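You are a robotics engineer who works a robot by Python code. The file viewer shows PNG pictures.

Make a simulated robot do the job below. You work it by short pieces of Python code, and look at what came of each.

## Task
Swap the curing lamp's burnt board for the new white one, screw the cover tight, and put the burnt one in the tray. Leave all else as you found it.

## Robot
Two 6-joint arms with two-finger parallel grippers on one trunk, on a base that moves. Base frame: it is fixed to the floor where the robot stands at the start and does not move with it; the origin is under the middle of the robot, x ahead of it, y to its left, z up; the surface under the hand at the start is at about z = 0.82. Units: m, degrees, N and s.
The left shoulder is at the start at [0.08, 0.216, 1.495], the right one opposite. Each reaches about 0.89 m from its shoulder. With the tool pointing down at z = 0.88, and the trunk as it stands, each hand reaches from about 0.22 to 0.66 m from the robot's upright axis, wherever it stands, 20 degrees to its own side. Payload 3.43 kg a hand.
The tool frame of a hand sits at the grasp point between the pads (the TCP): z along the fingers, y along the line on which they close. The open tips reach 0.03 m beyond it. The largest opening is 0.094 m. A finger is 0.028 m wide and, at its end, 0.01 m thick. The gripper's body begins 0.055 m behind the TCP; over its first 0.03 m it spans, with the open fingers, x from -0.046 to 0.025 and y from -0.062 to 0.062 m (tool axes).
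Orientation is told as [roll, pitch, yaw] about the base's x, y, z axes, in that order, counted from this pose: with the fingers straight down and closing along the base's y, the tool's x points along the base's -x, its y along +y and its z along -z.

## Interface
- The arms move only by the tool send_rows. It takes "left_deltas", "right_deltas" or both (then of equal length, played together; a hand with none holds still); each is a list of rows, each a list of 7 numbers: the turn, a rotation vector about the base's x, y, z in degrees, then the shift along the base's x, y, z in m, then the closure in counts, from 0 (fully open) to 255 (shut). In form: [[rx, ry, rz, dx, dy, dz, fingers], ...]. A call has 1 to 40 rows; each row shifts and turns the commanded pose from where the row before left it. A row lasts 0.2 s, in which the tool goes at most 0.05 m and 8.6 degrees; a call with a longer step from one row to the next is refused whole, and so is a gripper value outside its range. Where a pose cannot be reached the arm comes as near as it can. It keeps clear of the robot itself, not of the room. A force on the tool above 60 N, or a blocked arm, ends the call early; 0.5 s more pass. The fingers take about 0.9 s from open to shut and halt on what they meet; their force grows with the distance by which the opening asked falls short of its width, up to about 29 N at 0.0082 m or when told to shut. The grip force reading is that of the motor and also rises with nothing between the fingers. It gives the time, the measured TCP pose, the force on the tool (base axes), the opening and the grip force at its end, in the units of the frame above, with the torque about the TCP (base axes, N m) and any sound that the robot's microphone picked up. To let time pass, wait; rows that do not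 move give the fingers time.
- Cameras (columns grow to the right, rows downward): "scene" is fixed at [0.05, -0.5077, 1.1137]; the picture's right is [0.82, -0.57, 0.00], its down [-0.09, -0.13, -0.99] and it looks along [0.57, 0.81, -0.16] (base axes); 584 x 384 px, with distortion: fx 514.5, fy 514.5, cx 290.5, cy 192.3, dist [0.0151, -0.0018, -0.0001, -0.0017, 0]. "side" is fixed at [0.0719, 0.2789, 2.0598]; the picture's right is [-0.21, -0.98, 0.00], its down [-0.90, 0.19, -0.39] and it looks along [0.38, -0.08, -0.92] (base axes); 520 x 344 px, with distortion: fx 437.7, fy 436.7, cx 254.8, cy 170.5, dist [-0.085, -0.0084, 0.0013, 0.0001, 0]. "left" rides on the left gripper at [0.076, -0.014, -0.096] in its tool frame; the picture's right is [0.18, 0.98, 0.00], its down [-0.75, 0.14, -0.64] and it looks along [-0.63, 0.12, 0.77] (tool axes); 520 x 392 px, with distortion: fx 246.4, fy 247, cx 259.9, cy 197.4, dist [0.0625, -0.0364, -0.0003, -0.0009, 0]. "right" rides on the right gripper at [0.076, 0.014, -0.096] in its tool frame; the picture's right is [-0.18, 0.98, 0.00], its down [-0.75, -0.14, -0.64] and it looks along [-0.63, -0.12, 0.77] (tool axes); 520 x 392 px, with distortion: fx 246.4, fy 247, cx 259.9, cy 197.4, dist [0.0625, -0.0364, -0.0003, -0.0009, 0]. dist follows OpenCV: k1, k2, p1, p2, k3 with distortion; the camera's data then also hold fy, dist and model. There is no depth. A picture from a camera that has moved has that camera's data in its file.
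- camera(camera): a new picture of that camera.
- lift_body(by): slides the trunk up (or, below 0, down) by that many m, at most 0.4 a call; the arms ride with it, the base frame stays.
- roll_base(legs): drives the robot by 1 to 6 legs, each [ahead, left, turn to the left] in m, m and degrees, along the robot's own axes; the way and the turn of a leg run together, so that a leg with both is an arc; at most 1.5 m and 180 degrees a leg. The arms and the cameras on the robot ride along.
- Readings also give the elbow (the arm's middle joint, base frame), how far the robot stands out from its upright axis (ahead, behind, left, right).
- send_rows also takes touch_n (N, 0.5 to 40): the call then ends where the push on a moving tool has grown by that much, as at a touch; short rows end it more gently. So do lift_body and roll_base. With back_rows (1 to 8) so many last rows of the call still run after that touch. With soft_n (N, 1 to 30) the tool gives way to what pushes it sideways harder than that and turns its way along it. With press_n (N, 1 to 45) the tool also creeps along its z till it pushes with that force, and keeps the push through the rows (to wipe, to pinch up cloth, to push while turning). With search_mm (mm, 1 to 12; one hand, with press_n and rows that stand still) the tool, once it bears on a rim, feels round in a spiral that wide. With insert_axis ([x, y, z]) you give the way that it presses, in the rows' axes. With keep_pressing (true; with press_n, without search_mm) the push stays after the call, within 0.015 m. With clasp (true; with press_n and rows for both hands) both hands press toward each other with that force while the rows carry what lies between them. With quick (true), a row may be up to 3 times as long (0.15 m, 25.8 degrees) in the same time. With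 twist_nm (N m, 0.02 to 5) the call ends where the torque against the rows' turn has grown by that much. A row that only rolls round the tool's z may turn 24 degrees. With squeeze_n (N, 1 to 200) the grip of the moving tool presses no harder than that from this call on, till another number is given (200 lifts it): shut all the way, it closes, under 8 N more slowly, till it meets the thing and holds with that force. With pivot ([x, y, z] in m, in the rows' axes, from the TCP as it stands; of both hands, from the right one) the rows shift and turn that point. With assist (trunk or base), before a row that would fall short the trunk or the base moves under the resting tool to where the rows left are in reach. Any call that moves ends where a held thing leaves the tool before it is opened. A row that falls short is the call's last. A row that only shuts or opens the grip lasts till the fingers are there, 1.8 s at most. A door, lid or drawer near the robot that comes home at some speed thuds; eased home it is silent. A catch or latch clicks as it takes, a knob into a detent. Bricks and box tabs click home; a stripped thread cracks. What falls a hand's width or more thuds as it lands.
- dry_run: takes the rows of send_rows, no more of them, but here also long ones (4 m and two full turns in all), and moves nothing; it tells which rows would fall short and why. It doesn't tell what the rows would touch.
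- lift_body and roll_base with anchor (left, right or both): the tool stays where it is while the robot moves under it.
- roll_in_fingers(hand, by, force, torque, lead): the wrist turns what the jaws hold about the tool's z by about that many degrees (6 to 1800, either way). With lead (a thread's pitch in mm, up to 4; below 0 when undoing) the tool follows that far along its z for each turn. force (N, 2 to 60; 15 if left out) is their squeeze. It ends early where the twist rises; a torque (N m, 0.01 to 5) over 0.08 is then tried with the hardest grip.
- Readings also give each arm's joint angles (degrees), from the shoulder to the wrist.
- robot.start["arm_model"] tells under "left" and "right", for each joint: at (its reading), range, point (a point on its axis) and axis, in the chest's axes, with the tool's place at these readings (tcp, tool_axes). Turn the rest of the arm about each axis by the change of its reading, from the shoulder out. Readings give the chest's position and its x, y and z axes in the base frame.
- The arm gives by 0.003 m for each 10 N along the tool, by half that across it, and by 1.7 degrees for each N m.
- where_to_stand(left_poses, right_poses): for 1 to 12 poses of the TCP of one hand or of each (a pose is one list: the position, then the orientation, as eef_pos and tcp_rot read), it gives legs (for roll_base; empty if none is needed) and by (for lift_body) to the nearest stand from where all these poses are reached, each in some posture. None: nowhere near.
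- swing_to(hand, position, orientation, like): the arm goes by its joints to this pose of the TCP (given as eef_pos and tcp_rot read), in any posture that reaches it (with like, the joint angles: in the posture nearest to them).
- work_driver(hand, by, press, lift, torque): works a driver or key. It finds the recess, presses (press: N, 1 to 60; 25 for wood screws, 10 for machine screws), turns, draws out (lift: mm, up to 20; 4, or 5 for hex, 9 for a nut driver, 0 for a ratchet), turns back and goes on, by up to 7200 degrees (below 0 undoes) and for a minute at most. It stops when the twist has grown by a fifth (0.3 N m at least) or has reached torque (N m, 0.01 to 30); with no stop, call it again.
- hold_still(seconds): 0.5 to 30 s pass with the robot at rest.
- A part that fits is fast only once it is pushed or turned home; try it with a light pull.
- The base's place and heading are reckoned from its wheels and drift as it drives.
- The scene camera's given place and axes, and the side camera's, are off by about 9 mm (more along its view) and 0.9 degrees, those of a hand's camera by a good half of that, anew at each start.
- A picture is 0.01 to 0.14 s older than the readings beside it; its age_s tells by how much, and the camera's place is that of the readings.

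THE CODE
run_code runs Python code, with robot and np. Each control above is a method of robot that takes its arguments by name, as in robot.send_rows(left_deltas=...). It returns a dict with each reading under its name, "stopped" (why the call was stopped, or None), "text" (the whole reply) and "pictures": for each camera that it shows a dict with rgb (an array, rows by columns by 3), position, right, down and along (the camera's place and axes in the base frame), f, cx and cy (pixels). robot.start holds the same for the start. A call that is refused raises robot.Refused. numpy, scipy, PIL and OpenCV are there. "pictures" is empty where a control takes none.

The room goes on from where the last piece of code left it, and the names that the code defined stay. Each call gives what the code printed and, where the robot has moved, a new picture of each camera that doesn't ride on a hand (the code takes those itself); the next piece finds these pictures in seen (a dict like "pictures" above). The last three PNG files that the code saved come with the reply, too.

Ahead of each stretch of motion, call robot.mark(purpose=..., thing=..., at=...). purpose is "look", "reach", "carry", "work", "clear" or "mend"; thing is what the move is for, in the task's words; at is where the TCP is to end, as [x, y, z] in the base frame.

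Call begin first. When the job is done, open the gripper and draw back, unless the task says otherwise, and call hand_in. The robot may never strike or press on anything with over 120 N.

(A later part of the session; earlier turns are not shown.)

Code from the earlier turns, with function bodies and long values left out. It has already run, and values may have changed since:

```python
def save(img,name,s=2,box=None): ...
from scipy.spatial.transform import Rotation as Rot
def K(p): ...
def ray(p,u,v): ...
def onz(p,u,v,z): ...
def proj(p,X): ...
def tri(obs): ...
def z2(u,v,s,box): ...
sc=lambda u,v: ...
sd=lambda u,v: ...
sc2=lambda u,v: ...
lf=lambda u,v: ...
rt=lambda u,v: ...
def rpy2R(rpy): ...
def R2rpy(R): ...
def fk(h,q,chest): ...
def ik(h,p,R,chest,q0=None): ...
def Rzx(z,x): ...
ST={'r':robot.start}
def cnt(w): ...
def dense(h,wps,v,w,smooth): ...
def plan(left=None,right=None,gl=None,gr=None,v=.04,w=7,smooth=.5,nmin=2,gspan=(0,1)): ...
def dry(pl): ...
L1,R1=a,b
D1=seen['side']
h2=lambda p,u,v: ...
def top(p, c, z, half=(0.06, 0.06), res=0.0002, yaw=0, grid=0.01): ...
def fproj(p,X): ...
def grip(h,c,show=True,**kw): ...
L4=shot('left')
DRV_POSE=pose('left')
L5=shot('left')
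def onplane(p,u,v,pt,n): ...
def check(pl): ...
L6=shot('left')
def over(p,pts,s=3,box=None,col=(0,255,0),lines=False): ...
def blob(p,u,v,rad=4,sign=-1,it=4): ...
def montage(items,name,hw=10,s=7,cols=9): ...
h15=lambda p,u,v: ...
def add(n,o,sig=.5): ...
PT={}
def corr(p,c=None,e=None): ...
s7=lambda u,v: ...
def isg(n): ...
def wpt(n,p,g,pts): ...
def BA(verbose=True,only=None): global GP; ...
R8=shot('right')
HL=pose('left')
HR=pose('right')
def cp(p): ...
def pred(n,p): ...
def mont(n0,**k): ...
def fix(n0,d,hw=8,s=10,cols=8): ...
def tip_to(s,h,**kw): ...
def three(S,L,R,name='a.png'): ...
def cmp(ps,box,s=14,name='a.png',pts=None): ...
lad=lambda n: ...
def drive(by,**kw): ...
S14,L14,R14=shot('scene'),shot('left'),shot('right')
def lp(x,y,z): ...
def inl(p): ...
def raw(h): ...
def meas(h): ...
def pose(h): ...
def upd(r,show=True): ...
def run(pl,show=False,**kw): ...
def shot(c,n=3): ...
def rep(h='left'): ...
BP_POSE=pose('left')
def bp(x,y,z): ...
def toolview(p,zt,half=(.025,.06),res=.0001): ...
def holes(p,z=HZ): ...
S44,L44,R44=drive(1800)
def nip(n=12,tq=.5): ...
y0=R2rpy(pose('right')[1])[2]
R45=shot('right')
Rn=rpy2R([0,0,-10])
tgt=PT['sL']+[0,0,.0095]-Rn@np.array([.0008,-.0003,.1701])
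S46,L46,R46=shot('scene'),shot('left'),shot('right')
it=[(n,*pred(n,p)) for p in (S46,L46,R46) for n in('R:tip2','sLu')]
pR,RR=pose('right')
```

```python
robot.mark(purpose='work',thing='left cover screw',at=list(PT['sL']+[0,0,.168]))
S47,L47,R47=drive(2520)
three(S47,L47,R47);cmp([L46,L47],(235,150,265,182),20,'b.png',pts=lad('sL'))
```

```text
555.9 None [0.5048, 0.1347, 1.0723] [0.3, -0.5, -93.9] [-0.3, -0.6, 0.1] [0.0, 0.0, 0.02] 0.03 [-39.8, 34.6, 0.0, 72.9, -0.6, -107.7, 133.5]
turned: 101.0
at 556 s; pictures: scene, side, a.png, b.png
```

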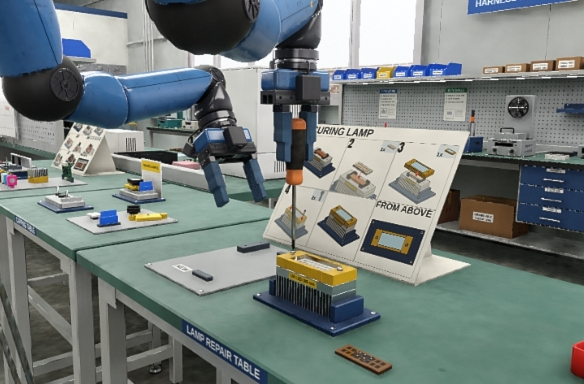

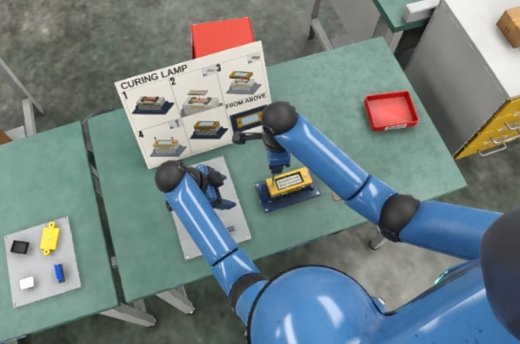

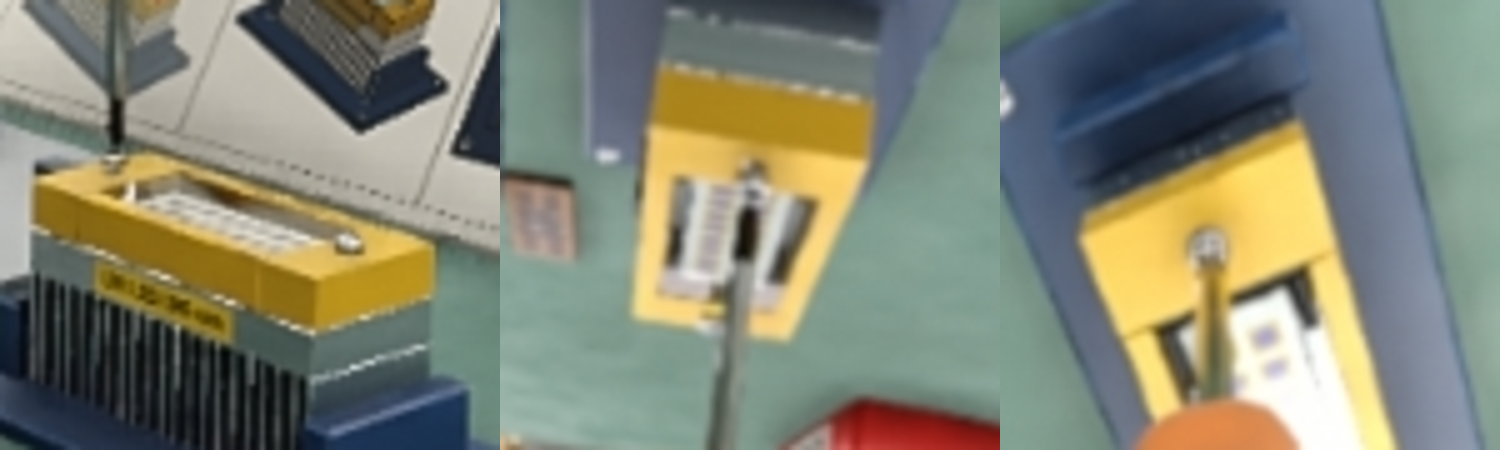

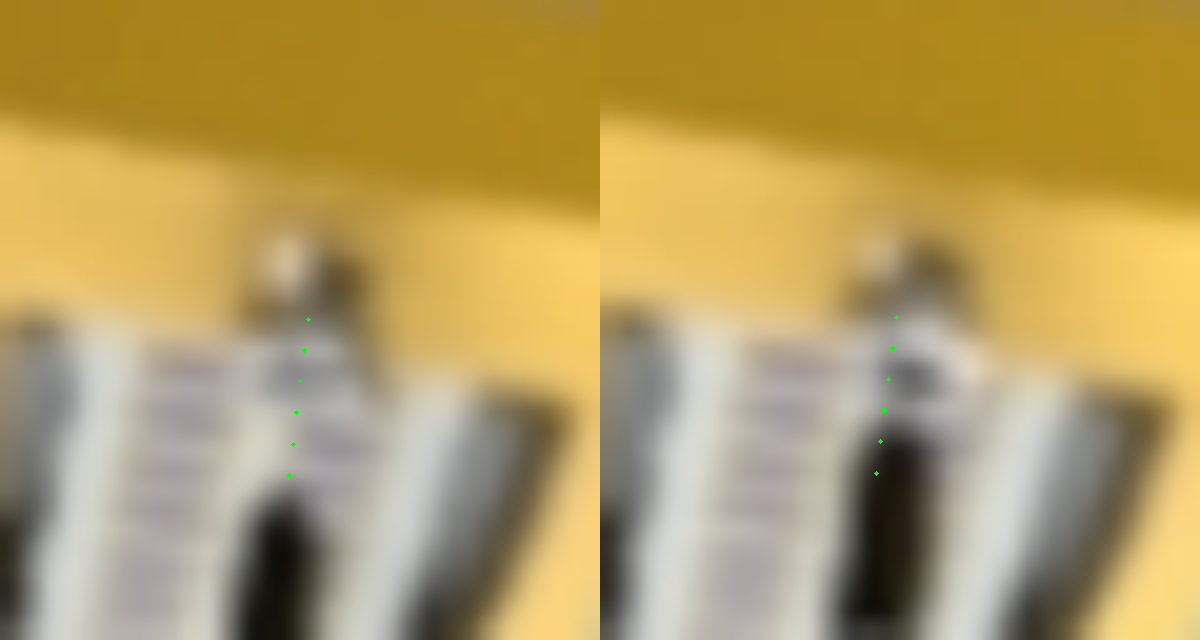

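```python
S48,L48,R48=drive(2160)
three(S48,L48,R48);cmp([L47,L48],(235,150,265,182),20,'b.png',pts=lad('sL'))
```

```text
603.6 None [0.5047, 0.1343, 1.0711] [0.1, -0.5, -74.4] [-0.4, 0.3, -0.1] [0.0, -0.01, 0.0] 0.03 [-39.8, 34.4, 0.0, 73.0, -0.6, -107.5, 113.9]
turned: 913.0
at 604 s; pictures: scene, side, a.png, b.png
```

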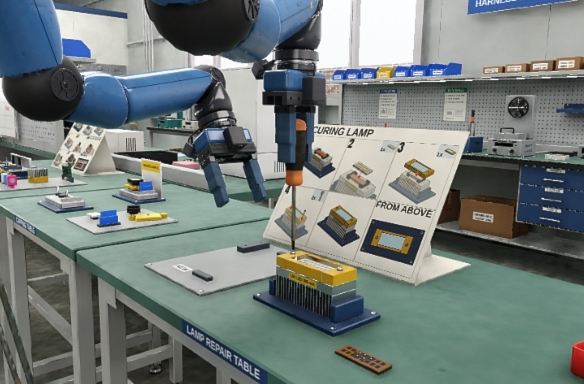

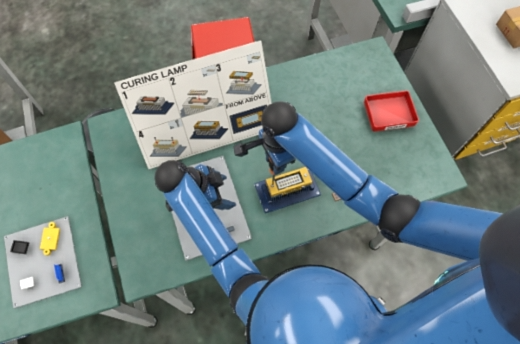

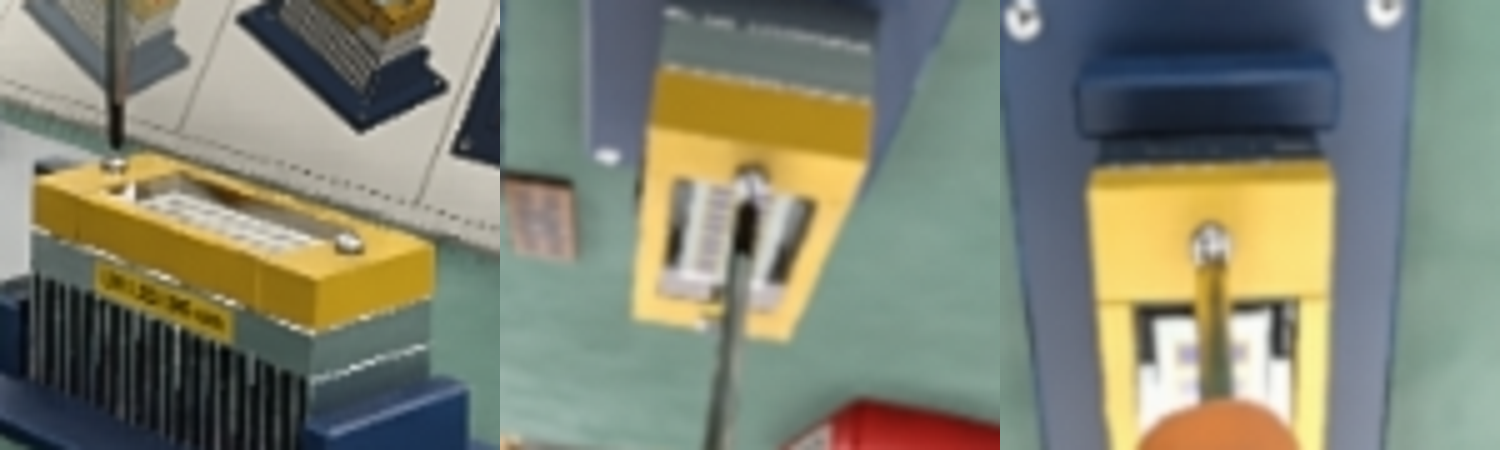

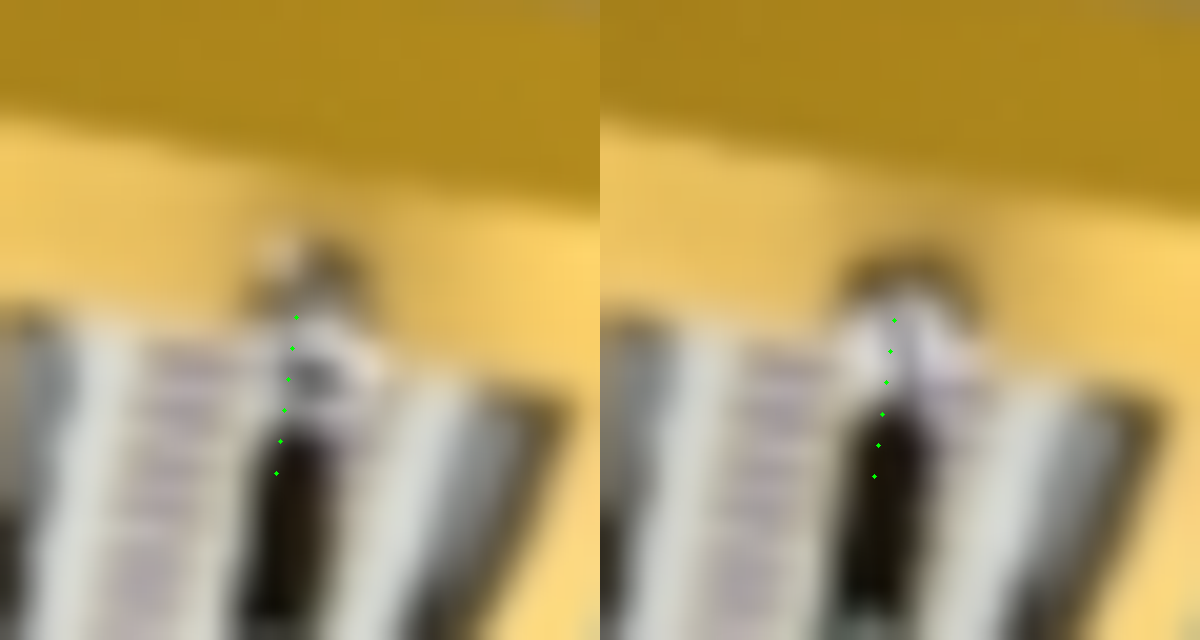

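```python
S49,L49,R49=drive(1440)
three(S49,L49,R49);cmp([L14,L49],(235,150,265,182),20,'b.png',pts=lad('sL'))
```

```text
631.4 the twist has grown [0.5028, 0.1364, 1.0642] [-0.2, -0.8, 11.0] [0.0, -0.5, 1.6] [-0.06, 0.06, -0.01] 0.03 [-40.0, 33.8, 0.0, 72.9, -0.6, -106.1, 28.8]
turned: 464.0
stopped: the twist has grown
at 631 s; pictures: scene, side, a.png, b.png
```

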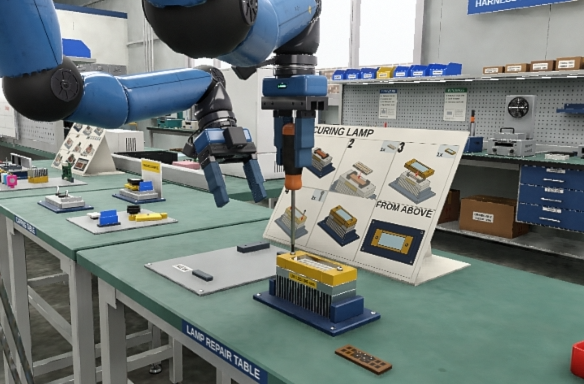

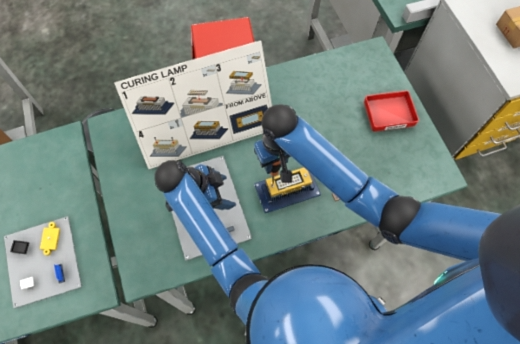

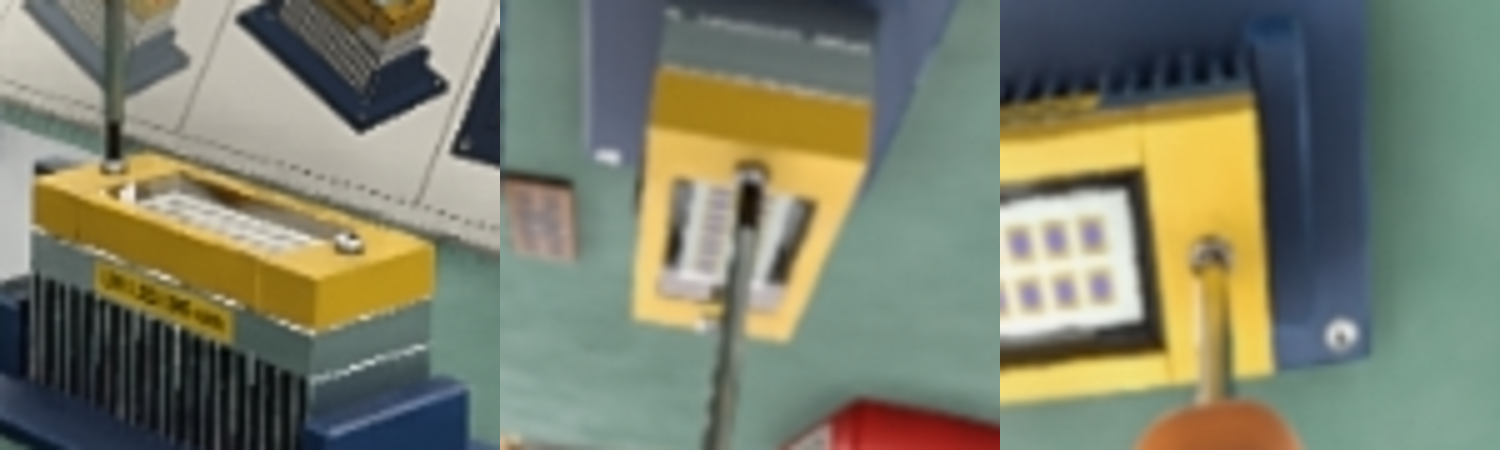

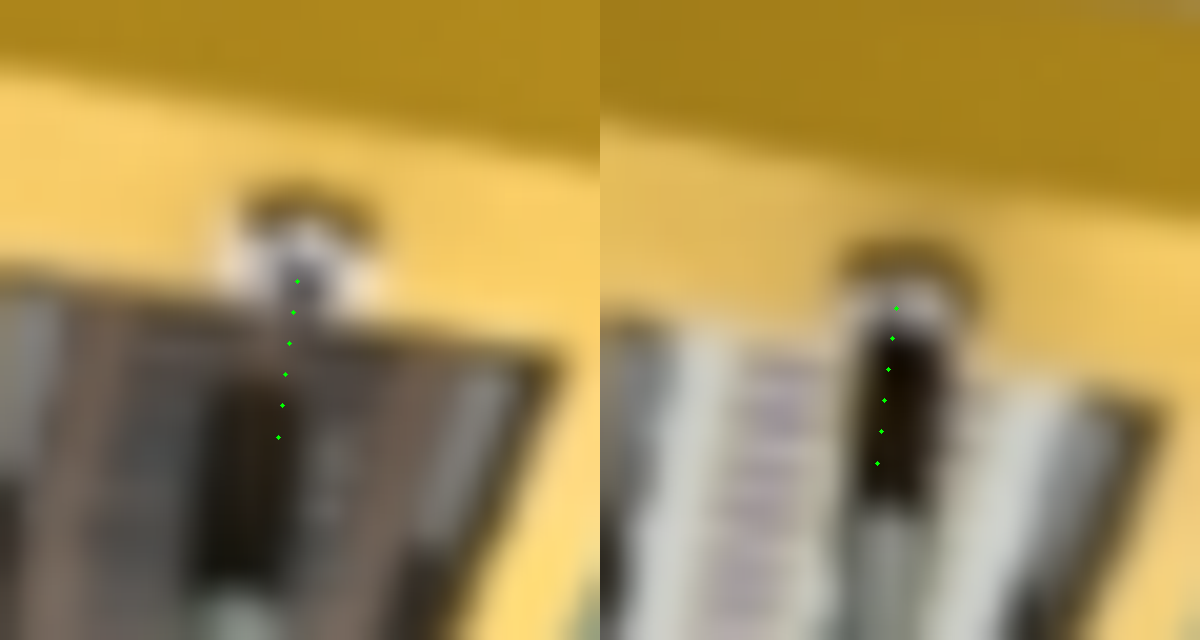

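```python
robot.mark(purpose='work',thing='left cover screw',at=list(pose('right')[0]))
nip(17,.58)
```

```text
636.7 None lampframe [-0.0005  0.0545  1.0648] [0.5033 0.1376 1.0648] [ -0.58  -0.94 -13.53] F [-1.0, -1.4, 14.6] None T [-0.22, 0.14, 0.52] w 0.03 28.5 []
turned 24.477361568881776
at 637 s; pictures: scene, side
```

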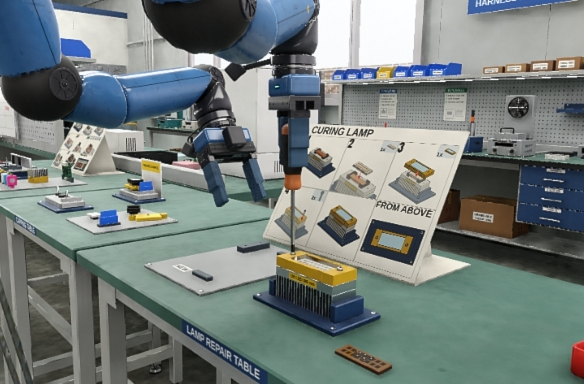

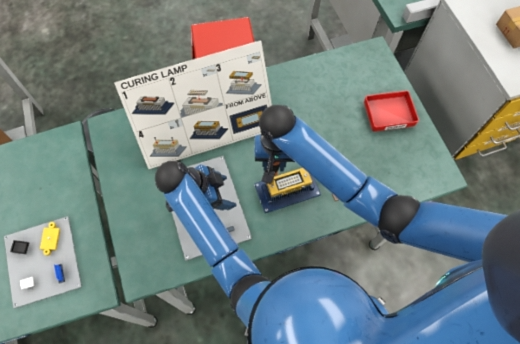

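```python
robot.mark(purpose='carry',thing='screwdriver',at=list(HR[0]))
run({'right_deltas':[[0,0,2,0,0,.002,255],[0,0,0,0,0,.007,255],[0,0,0,0,0,.013,255]]});rep('right')
pre=HL[0]-.06*HL[1][:,2]
pl=plan(left=[([.50,.05,1.03],[0,-40,-93]),(pre,HL[1])],right=[([.527,-.07,1.074],[17,0,-10]),HR],gl=cnt(.052),v=.032,smooth=.3);d=robot.dry_run(**pl);print(d['text'])
p,R=pose('right');q,Q=pose('left')
for w,wl in zip(pl['right_deltas'],pl['left_deltas']):
    p=p+w[3:6];R=Rot.from_rotvec(w[:3],degrees=True).as_matrix()@R;q=q+wl[3:6];Q=Rot.from_rotvec(wl[:3],degrees=True).as_matrix()@Q;print(p+R@PT['R:tip2'],R.T@(q+.03*Q[:,2]-p))
```

```text
637.8 None lampframe [-0.0022  0.0532  1.08  ] [0.5017 0.1361 1.08  ] [ -0.29  -1.12 -12.64] F [1.0, -0.7, -1.7] None T [0.01, 0.0, 0.01] w 0.03 28.9 []
every row is in reach
[0.5045 0.1279 0.9097] [0.0458 0.1208 0.1192]
[0.5073 0.1146 0.9092] [0.0454 0.1151 0.1176]
[0.5114 0.0946 0.9088] [0.045  0.107  0.1148]
[0.5154 0.0747 0.9086] [0.0446 0.0993 0.1116]
[0.5194 0.0547 0.9087] [0.0444 0.092  0.1079]
[0.5234 0.0347 0.909 ] [0.0443 0.0852 0.1038]
[0.5273 0.0146 0.9096] [0.0444 0.0789 0.0994]
[ 0.5311 -0.0055  0.9104] [0.0445 0.073  0.0946]
[ 0.5334 -0.0227  0.9089] [0.0415 0.0669 0.0883]
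[ 0.5328 -0.0311  0.9033] [0.0317 0.0592 0.0793]
[ 0.5316 -0.0399  0.8986] [0.0215 0.0541 0.0693]
[ 0.5303 -0.0496  0.8952] [0.0114 0.0515 0.0591]
[ 0.5293 -0.0565  0.8937] [0.0046 0.0512 0.0524]
[ 0.5288 -0.0601  0.8932] [0.0013 0.0514 0.0492]
at 638 s; pictures: scene, side
```

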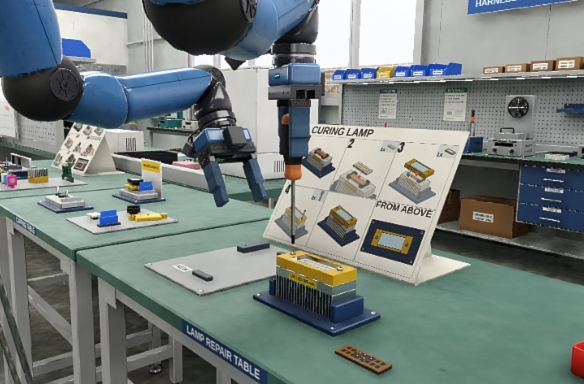

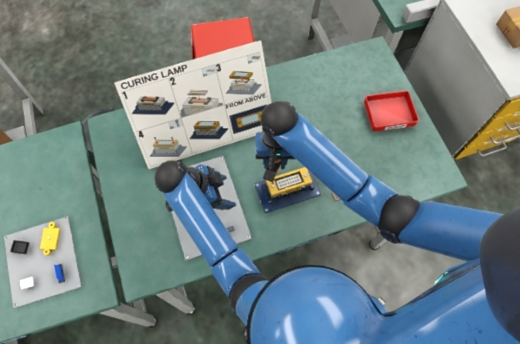

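```python
robot.mark(purpose='carry',thing='screwdriver',at=list(HR[0]))
run(pl);rep('right');rep('left')
pR,RR=pose('right');tp=pR+RR@HR[1].T@(HL[0]-HR[0]);tR=RR@HR[1].T@HL[1]
robot.mark(purpose='reach',thing='screwdriver',at=list(tp))
run(plan(left=[(tp,tR)],v=.016));rep('left')
L50,R50=shot('left'),shot('right');save(np.vstack([np.hstack([L6['rgb'],R8['rgb']]),np.hstack([L50['rgb'],R50['rgb']])]),'l.png',1.5)
```

```text
640.9 None lampframe [-0.0281 -0.2514  1.0225] [ 0.5134 -0.1694  1.0225] [40.68  0.24 -9.58] F [0.0, -0.2, -1.0] None T [-0.04, 0.03, 0.0] w 0.03 28.9 []
640.9 None lampframe [-0.0039 -0.1625  1.0399] [ 0.5265 -0.0782  1.0399] [ -0.13 -45.02 -99.6 ] F [0.8, -0.1, -0.3] None T [0.03, 0.0, -0.02] w 0.0519 0.0 []
642.4 None lampframe [-0.0151 -0.2032  0.9978] [ 0.5204 -0.1199  0.9978] [  0.08 -45.17 -99.78] F [0.2, 0.4, 0.2] None T [0.01, -0.02, 0.02] w 0.0519 0.1 []
at 642 s; pictures: scene, side, l.png
```

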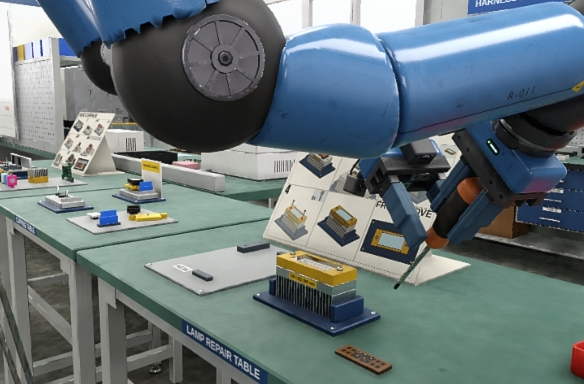

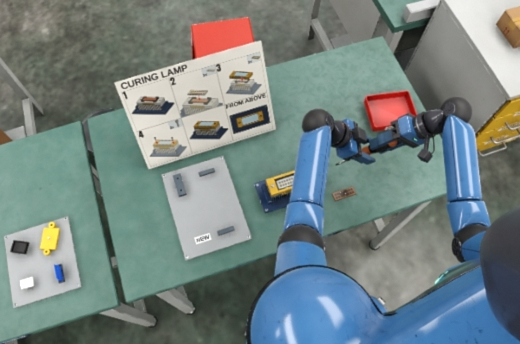

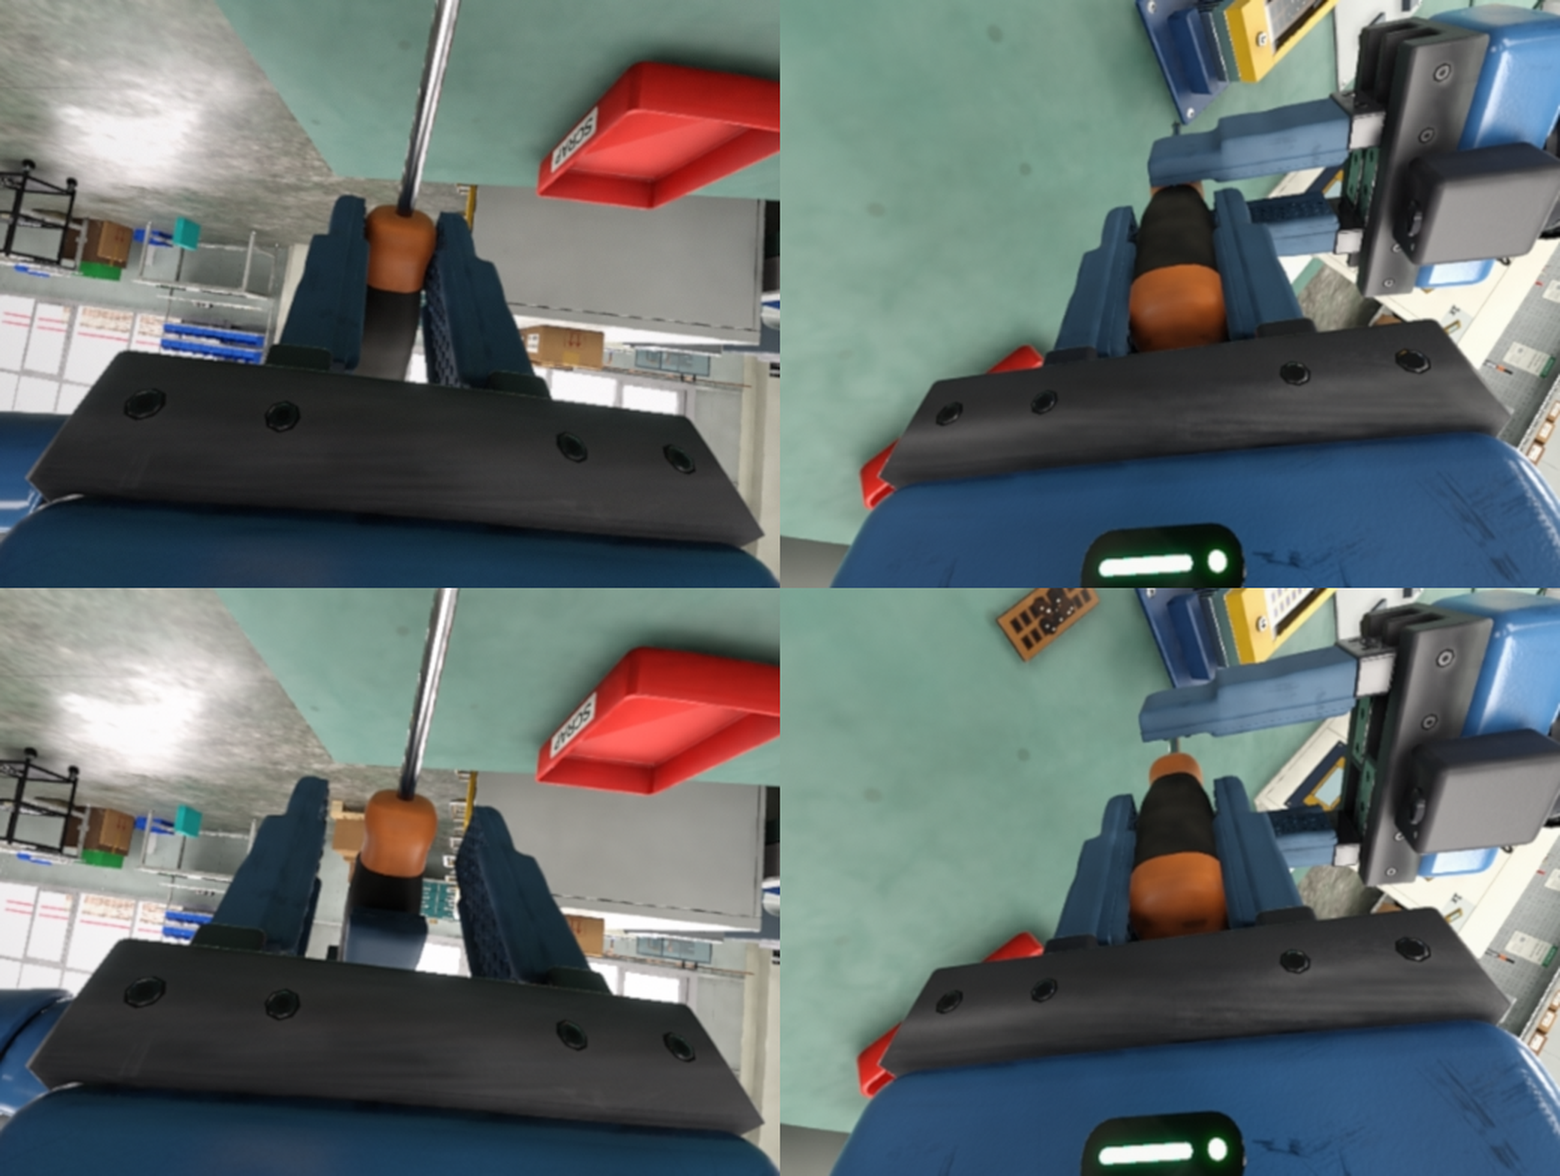

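```python
grip('left',255,False,squeeze_n=200);rep('left')
robot.mark(purpose='clear',thing='screwdriver',at=[.48,-.52,1.075])
grip('right',cnt(.05),False);pR,RR=pose('right')
run(plan(right=[(pR-.078*RR[:,2],None)],v=.028));rep('right')
up=DRV_POSE[0]+[0,0,.172]
pl=plan(left=[([.505,-.15,1.005],[0,-30,-95]),(up,DRV_POSE[1])],right=[([.53,-.40,1.06],[15,-7,-28]),([.48,-.52,1.075],[0,0,-55])],v=.035);check(pl);d=robot.dry_run(**pl);print(d['text'])
if 'would fall short' not in d['text']:
    robot.mark(purpose='carry',thing='screwdriver',at=list(DRV_POSE[0]))
    run(pl);rep('left');rep('right')
L51=shot('left');save(np.hstack([L5['rgb'],L51['rgb']]),'l.png',1.5)
```

```text
643.4 None lampframe [-0.0149 -0.2032  0.9979] [ 0.5206 -0.1198  0.9979] [  0.12 -45.13 -99.74] F [3.1, -1.1, -0.5] [1.06, -0.39, -0.08] T [0.02, 0.04, 0.04] w 0.0255 29.1 []
645.6 None lampframe [-0.0416 -0.3     1.0809] [ 0.506  -0.2192  1.0809] [40.74  0.33 -9.51] F [0.0, 0.6, -0.2] None T [0.0, 0.0, 0.01] w 0.0501 0.1 []
left [(-80.6, 0.0), (-80.9, 0.0), (-81.6, 0.0), (-82.6, 0.0), (-83.7, 0.0), (-84.9, 0.0), (-86.1, 0.0), (-87.2, 0.0), (-87.7, 0.0), (-87.2, 0.0), (-85.6, 0.0), (-83.8, 0.0)] [-53.9  52.7   0.   30.8   0.4 -83.8 -27. ]
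right [(-112.9, 0.0), (-112.9, 0.0), (-112.4, 0.0), (-111.2, 0.0), (-109.4, 0.0), (-107.1, 0.0), (-107.4, 0.0), (-109.3, 0.0), (-110.9, 0.0), (-112.3, 0.0), (-113.0, 0.0), (-113.3, 0.0)] [  37.4   26.8    0.    86.5   -0.  -113.3   17.6]
every row is in reach
648.5 None lampframe [-0.1096 -0.3593  1.0271] [ 0.4457 -0.2864  1.0271] [ -0.57   0.01 -80.7 ] F [-1.5, -0.1, 0.0] None T [0.02, -0.02, 0.0] w 0.0255 28.9 []
648.5 None lampframe [-0.1047 -0.5955  1.0751] [ 0.4795 -0.5202  1.0751] [  0.08   0.1  -55.1 ] F [0.4, 0.0, -0.1] None T [0.03, 0.01, -0.04] w 0.0501 0.1 []
at 648 s; pictures: scene, side, l.png
```

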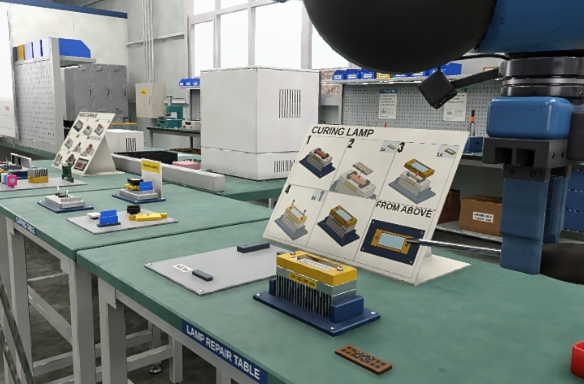

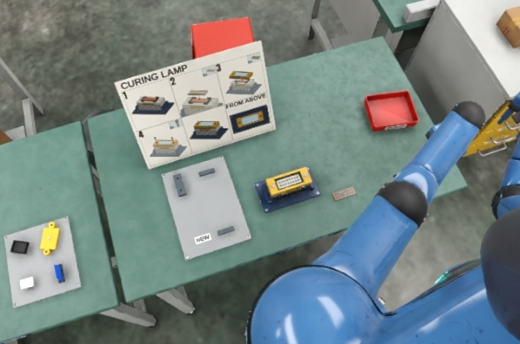

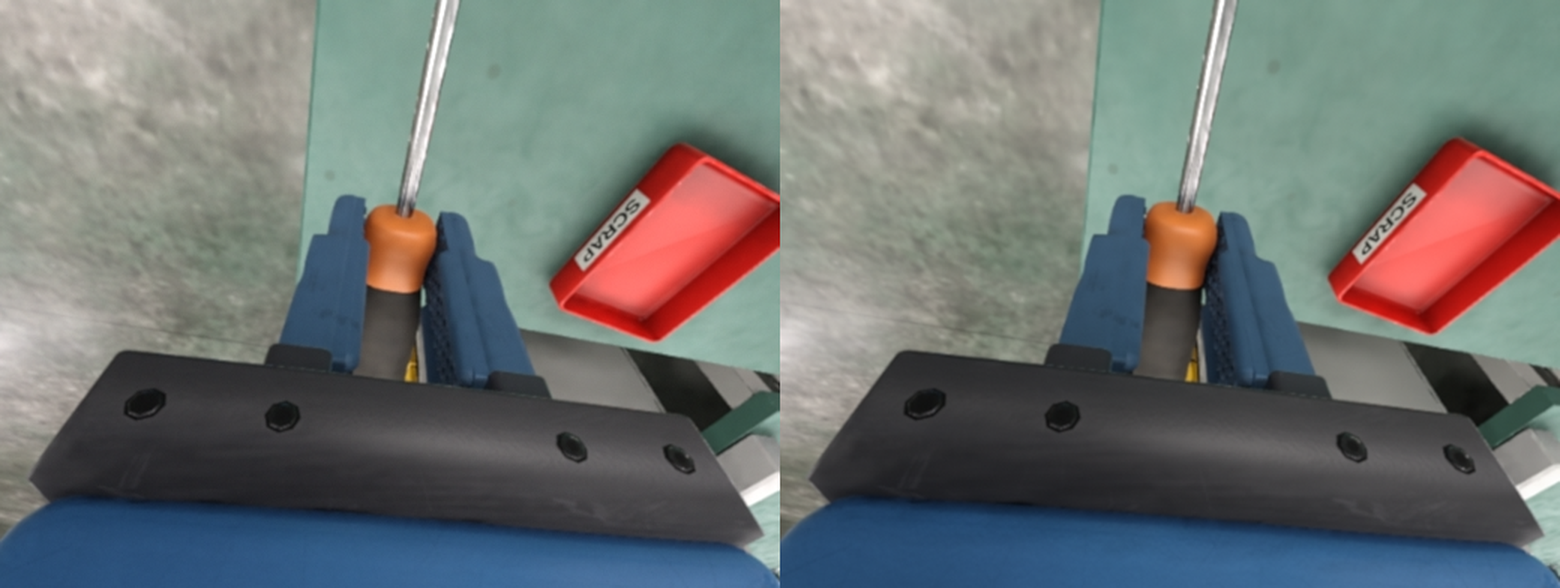

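```python
robot.mark(purpose='carry',thing='screwdriver',at=list(DRV_POSE[0]))
upd(robot.lift_body(by=-.162),False);rep('left')
p0,_=pose('left');run(plan(left=[([p0[0],p0[1],.8535],None)],v=.003),touch_n=4);rep('left')
L52=shot('left');save(np.hstack([L4['rgb'],L52['rgb']]),'l.png',1.5)
save(np.hstack([top(cp(p),(.70,-.30),.85,(.1,.11),res=.0004,grid=.02) for p in (L1,D1)]),'a.png',1.2)
print(tri([(cp(L1),*h2(L1,826,381)[1:]),(cp(L6),*h2(L6,868,276)[1:])]))
```

```text
651.1 None lampframe [-0.1094 -0.3591  0.8664] [ 0.4459 -0.2862  0.8664] [ -0.58  -0.15 -80.66] F [-0.3, -0.2, -0.8] None T [0.0, 0.04, -0.01] w 0.0255 29.2 []
653.2 stopped in row 7 (left hand): the force on the tool changed by as much as was asked; the commanded pose now lies on the row's line, as far along as the tool got lampframe [-0.1096 -0.3595  0.8546] [ 0.4457 -0.2866  0.8546] [ -0.63  -0.13 -80.64] F [-0.1, 0.0, -0.4] None T [0.01, 0.0, 0.0] w 0.0255 28.8 ["stopped in row 7 (left hand): the force on the tool changed by as much as was asked; the commanded pose now lies on the row's line, as far along as the tool got"]
(array([ 0.7538, -0.3837,  0.8524]), [0.001, 0.001])
at 653 s; pictures: scene, side, l.png, a.png
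```

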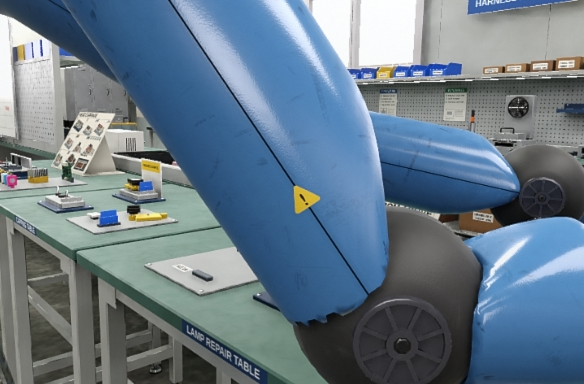

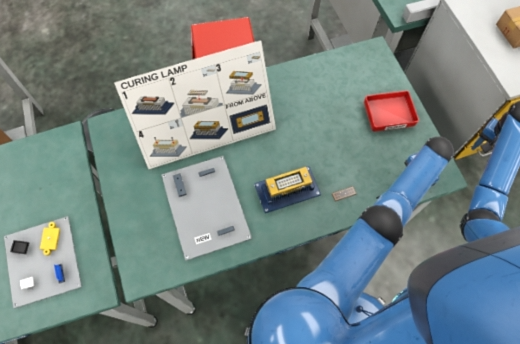

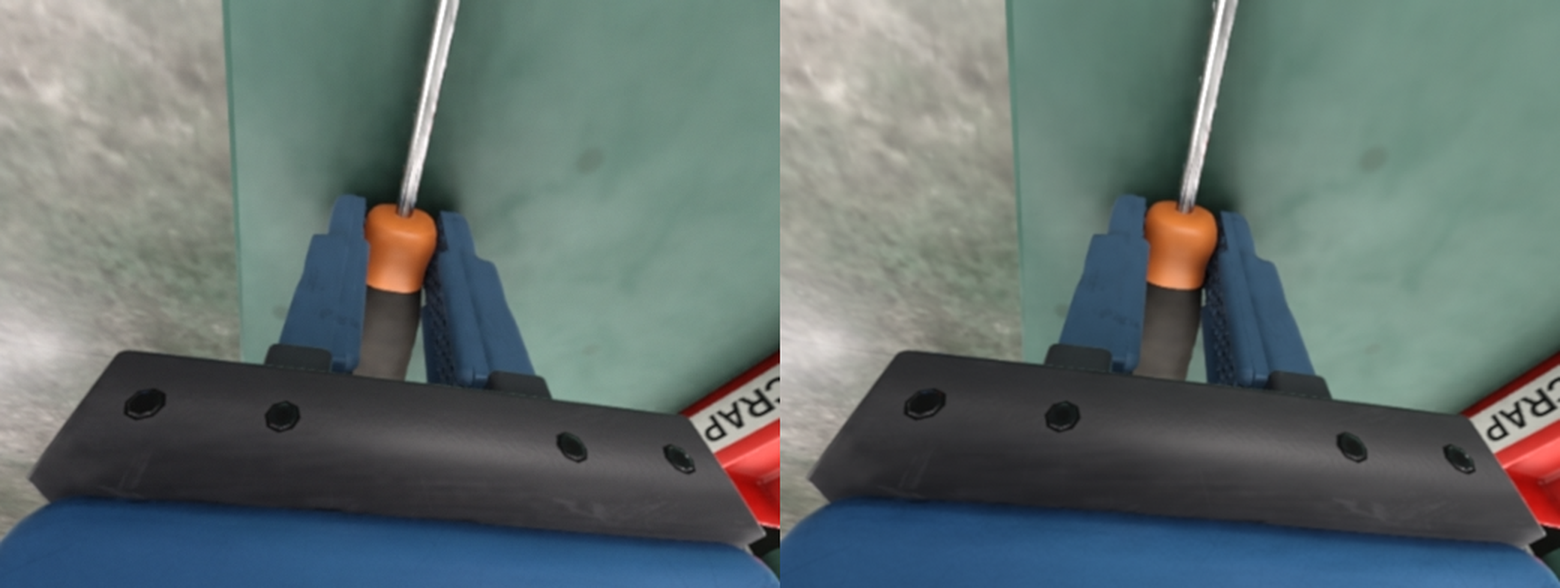

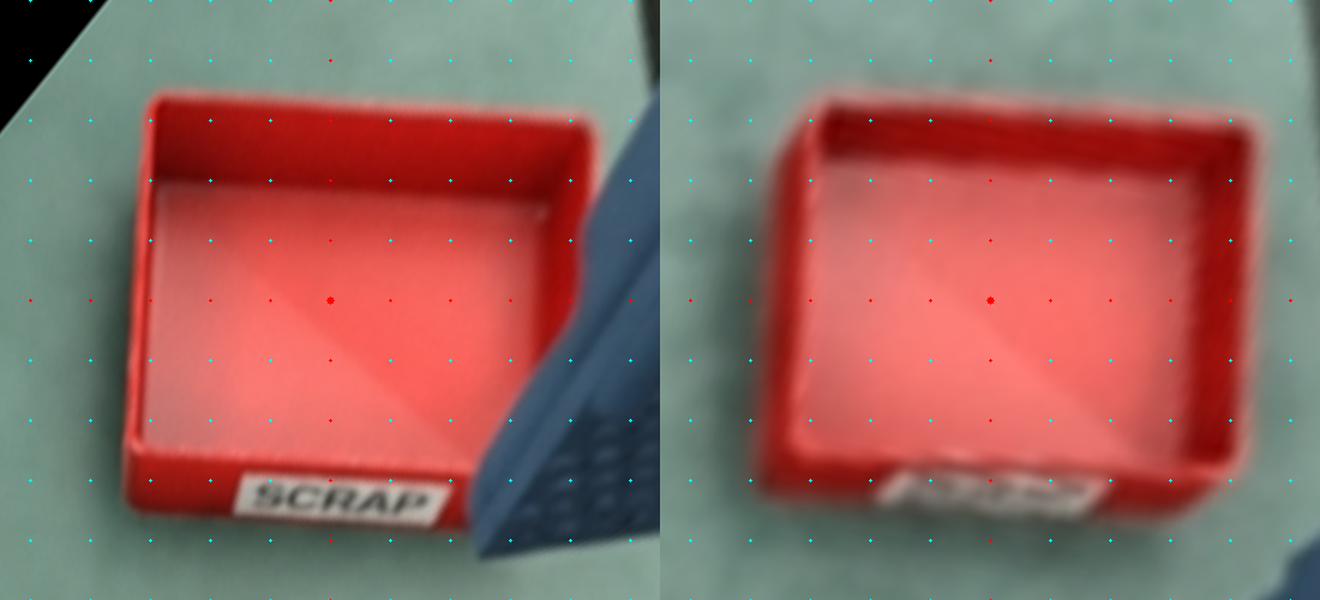

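```python
LHOME=np.array([.575,.37,.945])
robot.mark(purpose='clear',thing='screwdriver',at=list(LHOME))
grip('left',cnt(.055),False);p0,_=pose('left')
run(plan(left=[(p0+[0,0,.06],None),([.49,-.20,.95],[0,0,-70])],v=.03,gl=0,gspan=(.3,1)));rep('left')
BB=BP_POSE[0].copy();BYAW=R2rpy(BP_POSE[1])[2]
pl=plan(left=[([.565,-.03,.955],Rot.from_euler('y',-4,degrees=True).as_matrix()@rpy2R([0,0,-50])),([.595,.17,.955],Rot.from_euler('y',-6,degrees=True).as_matrix()@rpy2R([0,0,-30])),(LHOME,Rot.from_euler('y',-6,degrees=True).as_matrix()@rpy2R([0,0,-10]))],
  right=[([.565,-.34,.915],[0,0,-68]),([.55,-.19,.905],[0,0,-78]),([BB[0]+.01,BB[1]-.005,.876],[0,0,BYAW]),([BB[0],BB[1],.868],None)],gr=cnt(.042),v=.035,smooth=.4);check(pl);dry(pl)
```

```text
656.0 None lampframe [-0.0558 -0.2791  0.9497] [ 0.4892 -0.2003  0.9497] [  0.13   0.05 -70.1 ] F [0.1, 0.8, -0.8] None T [-0.01, 0.03, 0.0] w 0.0942 0.0 []
left [(-109.0, 0.0), (-110.1, 0.0), (-111.3, 0.0), (-112.1, 0.0), (-112.6, 0.0), (-112.8, 0.0), (-113.4, 0.0), (-114.1, 0.0), (-114.5, 0.0), (-114.6, 0.0), (-114.6, 0.0), (-114.3, 0.0), (-114.4, 0.0), (-114.5, 0.0), (-114.3, 0.0), (-114.0, 0.0), (-113.4, 0.0), (-112.9, 0.0), (-112.6, 0.0)] [  18.1   27.9    0.    90.4    2.  -112.6  -27.2]
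right [(-113.4, 0.0), (-113.8, 0.0), (-114.2, 0.0), (-114.4, 0.0), (-114.4, 0.0), (-114.3, 0.0), (-114.0, 0.0), (-113.9, 0.0), (-114.3, 0.0), (-114.7, 0.0), (-114.9, 0.0), (-114.9, 0.0), (-114.9, 0.0), (-115.0, 0.0), (-115.0, 0.0), (-114.7, 0.0), (-114.3, 0.0), (-113.6, 0.0), (-113.0, 0.0)] [ -19.5    9.8    0.   103.2    0.  -113.   102.2]
every row is in reach
at 656 s; pictures: scene, side
```

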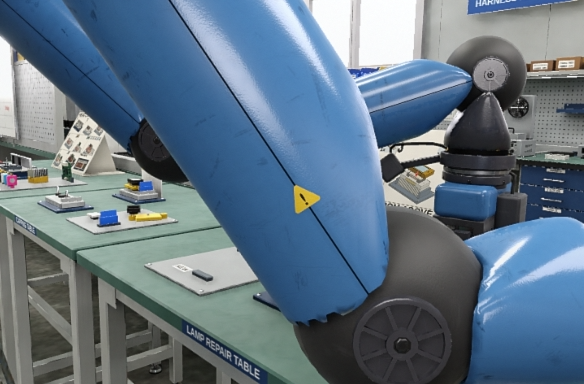

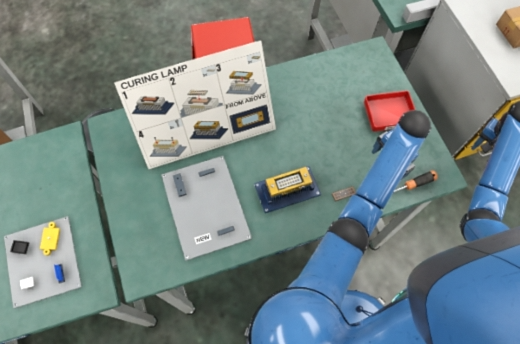

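```python
robot.mark(purpose='reach',thing='burnt board',at=[float(BB[0]),float(BB[1]),.851])
run(pl);rep('left');rep('right')
R53=shot('right');save(R53['rgb'],'r.png');save(top(cp(R53),pose('right')[0],.8235,(.035,.06),res=.0001,yaw=BYAW+90),'a.png',1)
```

```text
660.1 None lampframe [0.0987 0.277  0.9452] [0.5745 0.3706 0.9452] [  1.04  -5.68 -10.01] F [-0.1, 0.5, 0.2] None T [-0.01, 0.01, 0.0] w 0.0942 0.0 []
660.1 None lampframe [-0.0694 -0.157   0.8678] [ 0.4608 -0.0807  0.8678] [  0.06  -0.14 -82.51] F [-0.5, -0.1, 0.3] None T [0.05, -0.03, 0.0] w 0.0437 0.1 []
at 660 s; pictures: scene, side, r.png, a.png
```

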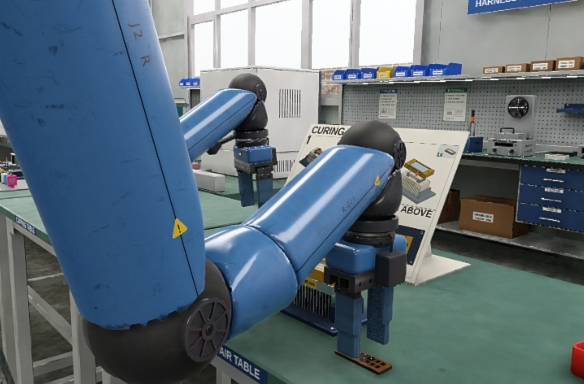

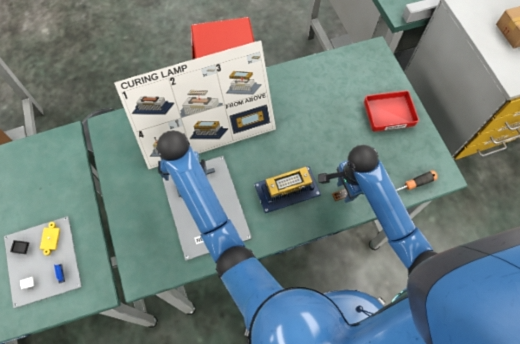

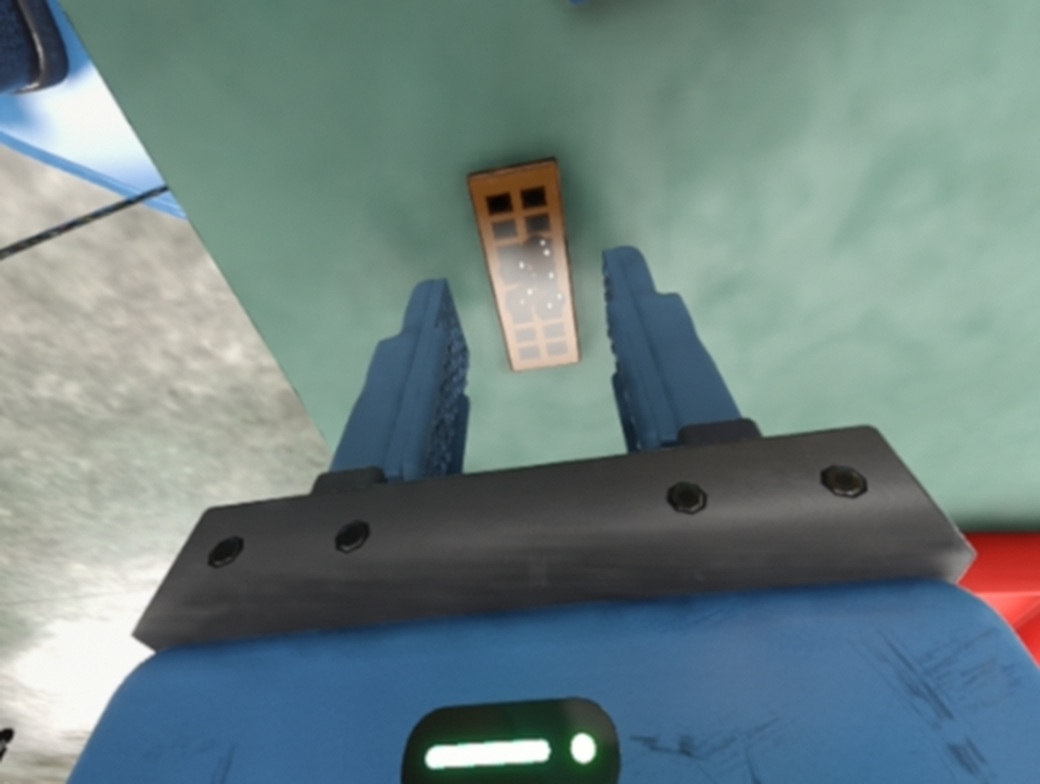

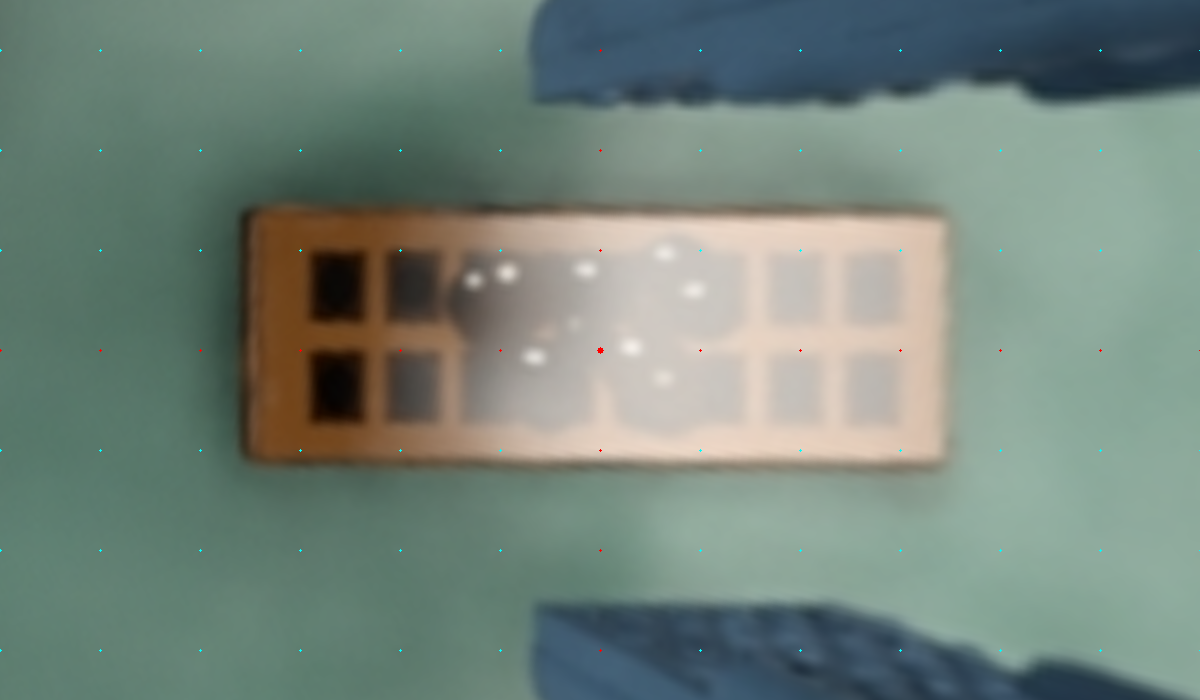

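```python
p0,_=pose('right')
run(plan(right=[([p0[0]+.0008,p0[1],.848],None)],v=.003,gr=cnt(.036),gspan=(0,.5)),touch_n=2.5);rep('right')
grip('right',255,False,squeeze_n=12);rep('right')
p0,_=pose('right');TR=np.array([.699,-.308,.855]);RT=Rot.from_euler('y',-2.5,degrees=True).as_matrix()@rpy2R([0,0,-93])
pl=plan(right=[(p0+[.003,-.003,.022],None),([.555,-.17,.90],None),([.62,-.24,.92],RT),(TR+[0,0,.055],None),(TR+[0,0,.008],None)],v=.03,smooth=.35);check(pl);dry(pl)
print(ik('right',TR-[0,0,.004],RT,np.array(ST['r']['chest position'])))
R54=shot('right');save(R54['rgb'],'r.png')
```

```text
662.6 stopped in row 9 (right hand): the force on the tool changed by as much as was asked; the commanded pose now lies on the row's line, as far along as the tool got lampframe [-0.0678 -0.1556  0.8502] [ 0.4622 -0.0792  0.8502] [  0.04  -0.14 -82.49] F [-0.5, -0.2, 1.0] None T [0.03, 0.01, -0.02] w 0.0368 0.0 ["stopped in row 9 (right hand): the force on the tool changed by as much as was asked; the commanded pose now lies on the row's line, as far along as the tool got"]
663.8 None lampframe [-0.0676 -0.1557  0.8504] [ 0.4624 -0.0792  0.8504] [  0.02  -0.13 -82.48] F [-0.3, 0.3, 0.3] [-0.16, 0.07, 1.02] T [0.02, 0.04, -0.02] w 0.0255 10.6 []
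right [(-111.4, 0.0), (-113.4, 0.0), (-113.9, 0.0), (-114.0, 0.0), (-113.9, 0.0), (-113.5, 0.0), (-112.6, 0.0), (-111.3, 0.0), (-109.7, 0.0), (-107.4, 0.0), (-104.0, 0.0), (-99.9, 0.0), (-94.7, 0.0), (-88.7, 0.0), (-84.4, 0.0), (-81.9, 0.0)] [  8.6  51.3   0.   33.1   0.4 -81.9  84.4]
every row is in reach
(array([  8.6,  52.7,   0. ,  27.9,   0.4, -78.2,  84.4]), 0.0)
at 664 s; pictures: scene, side, r.png
```

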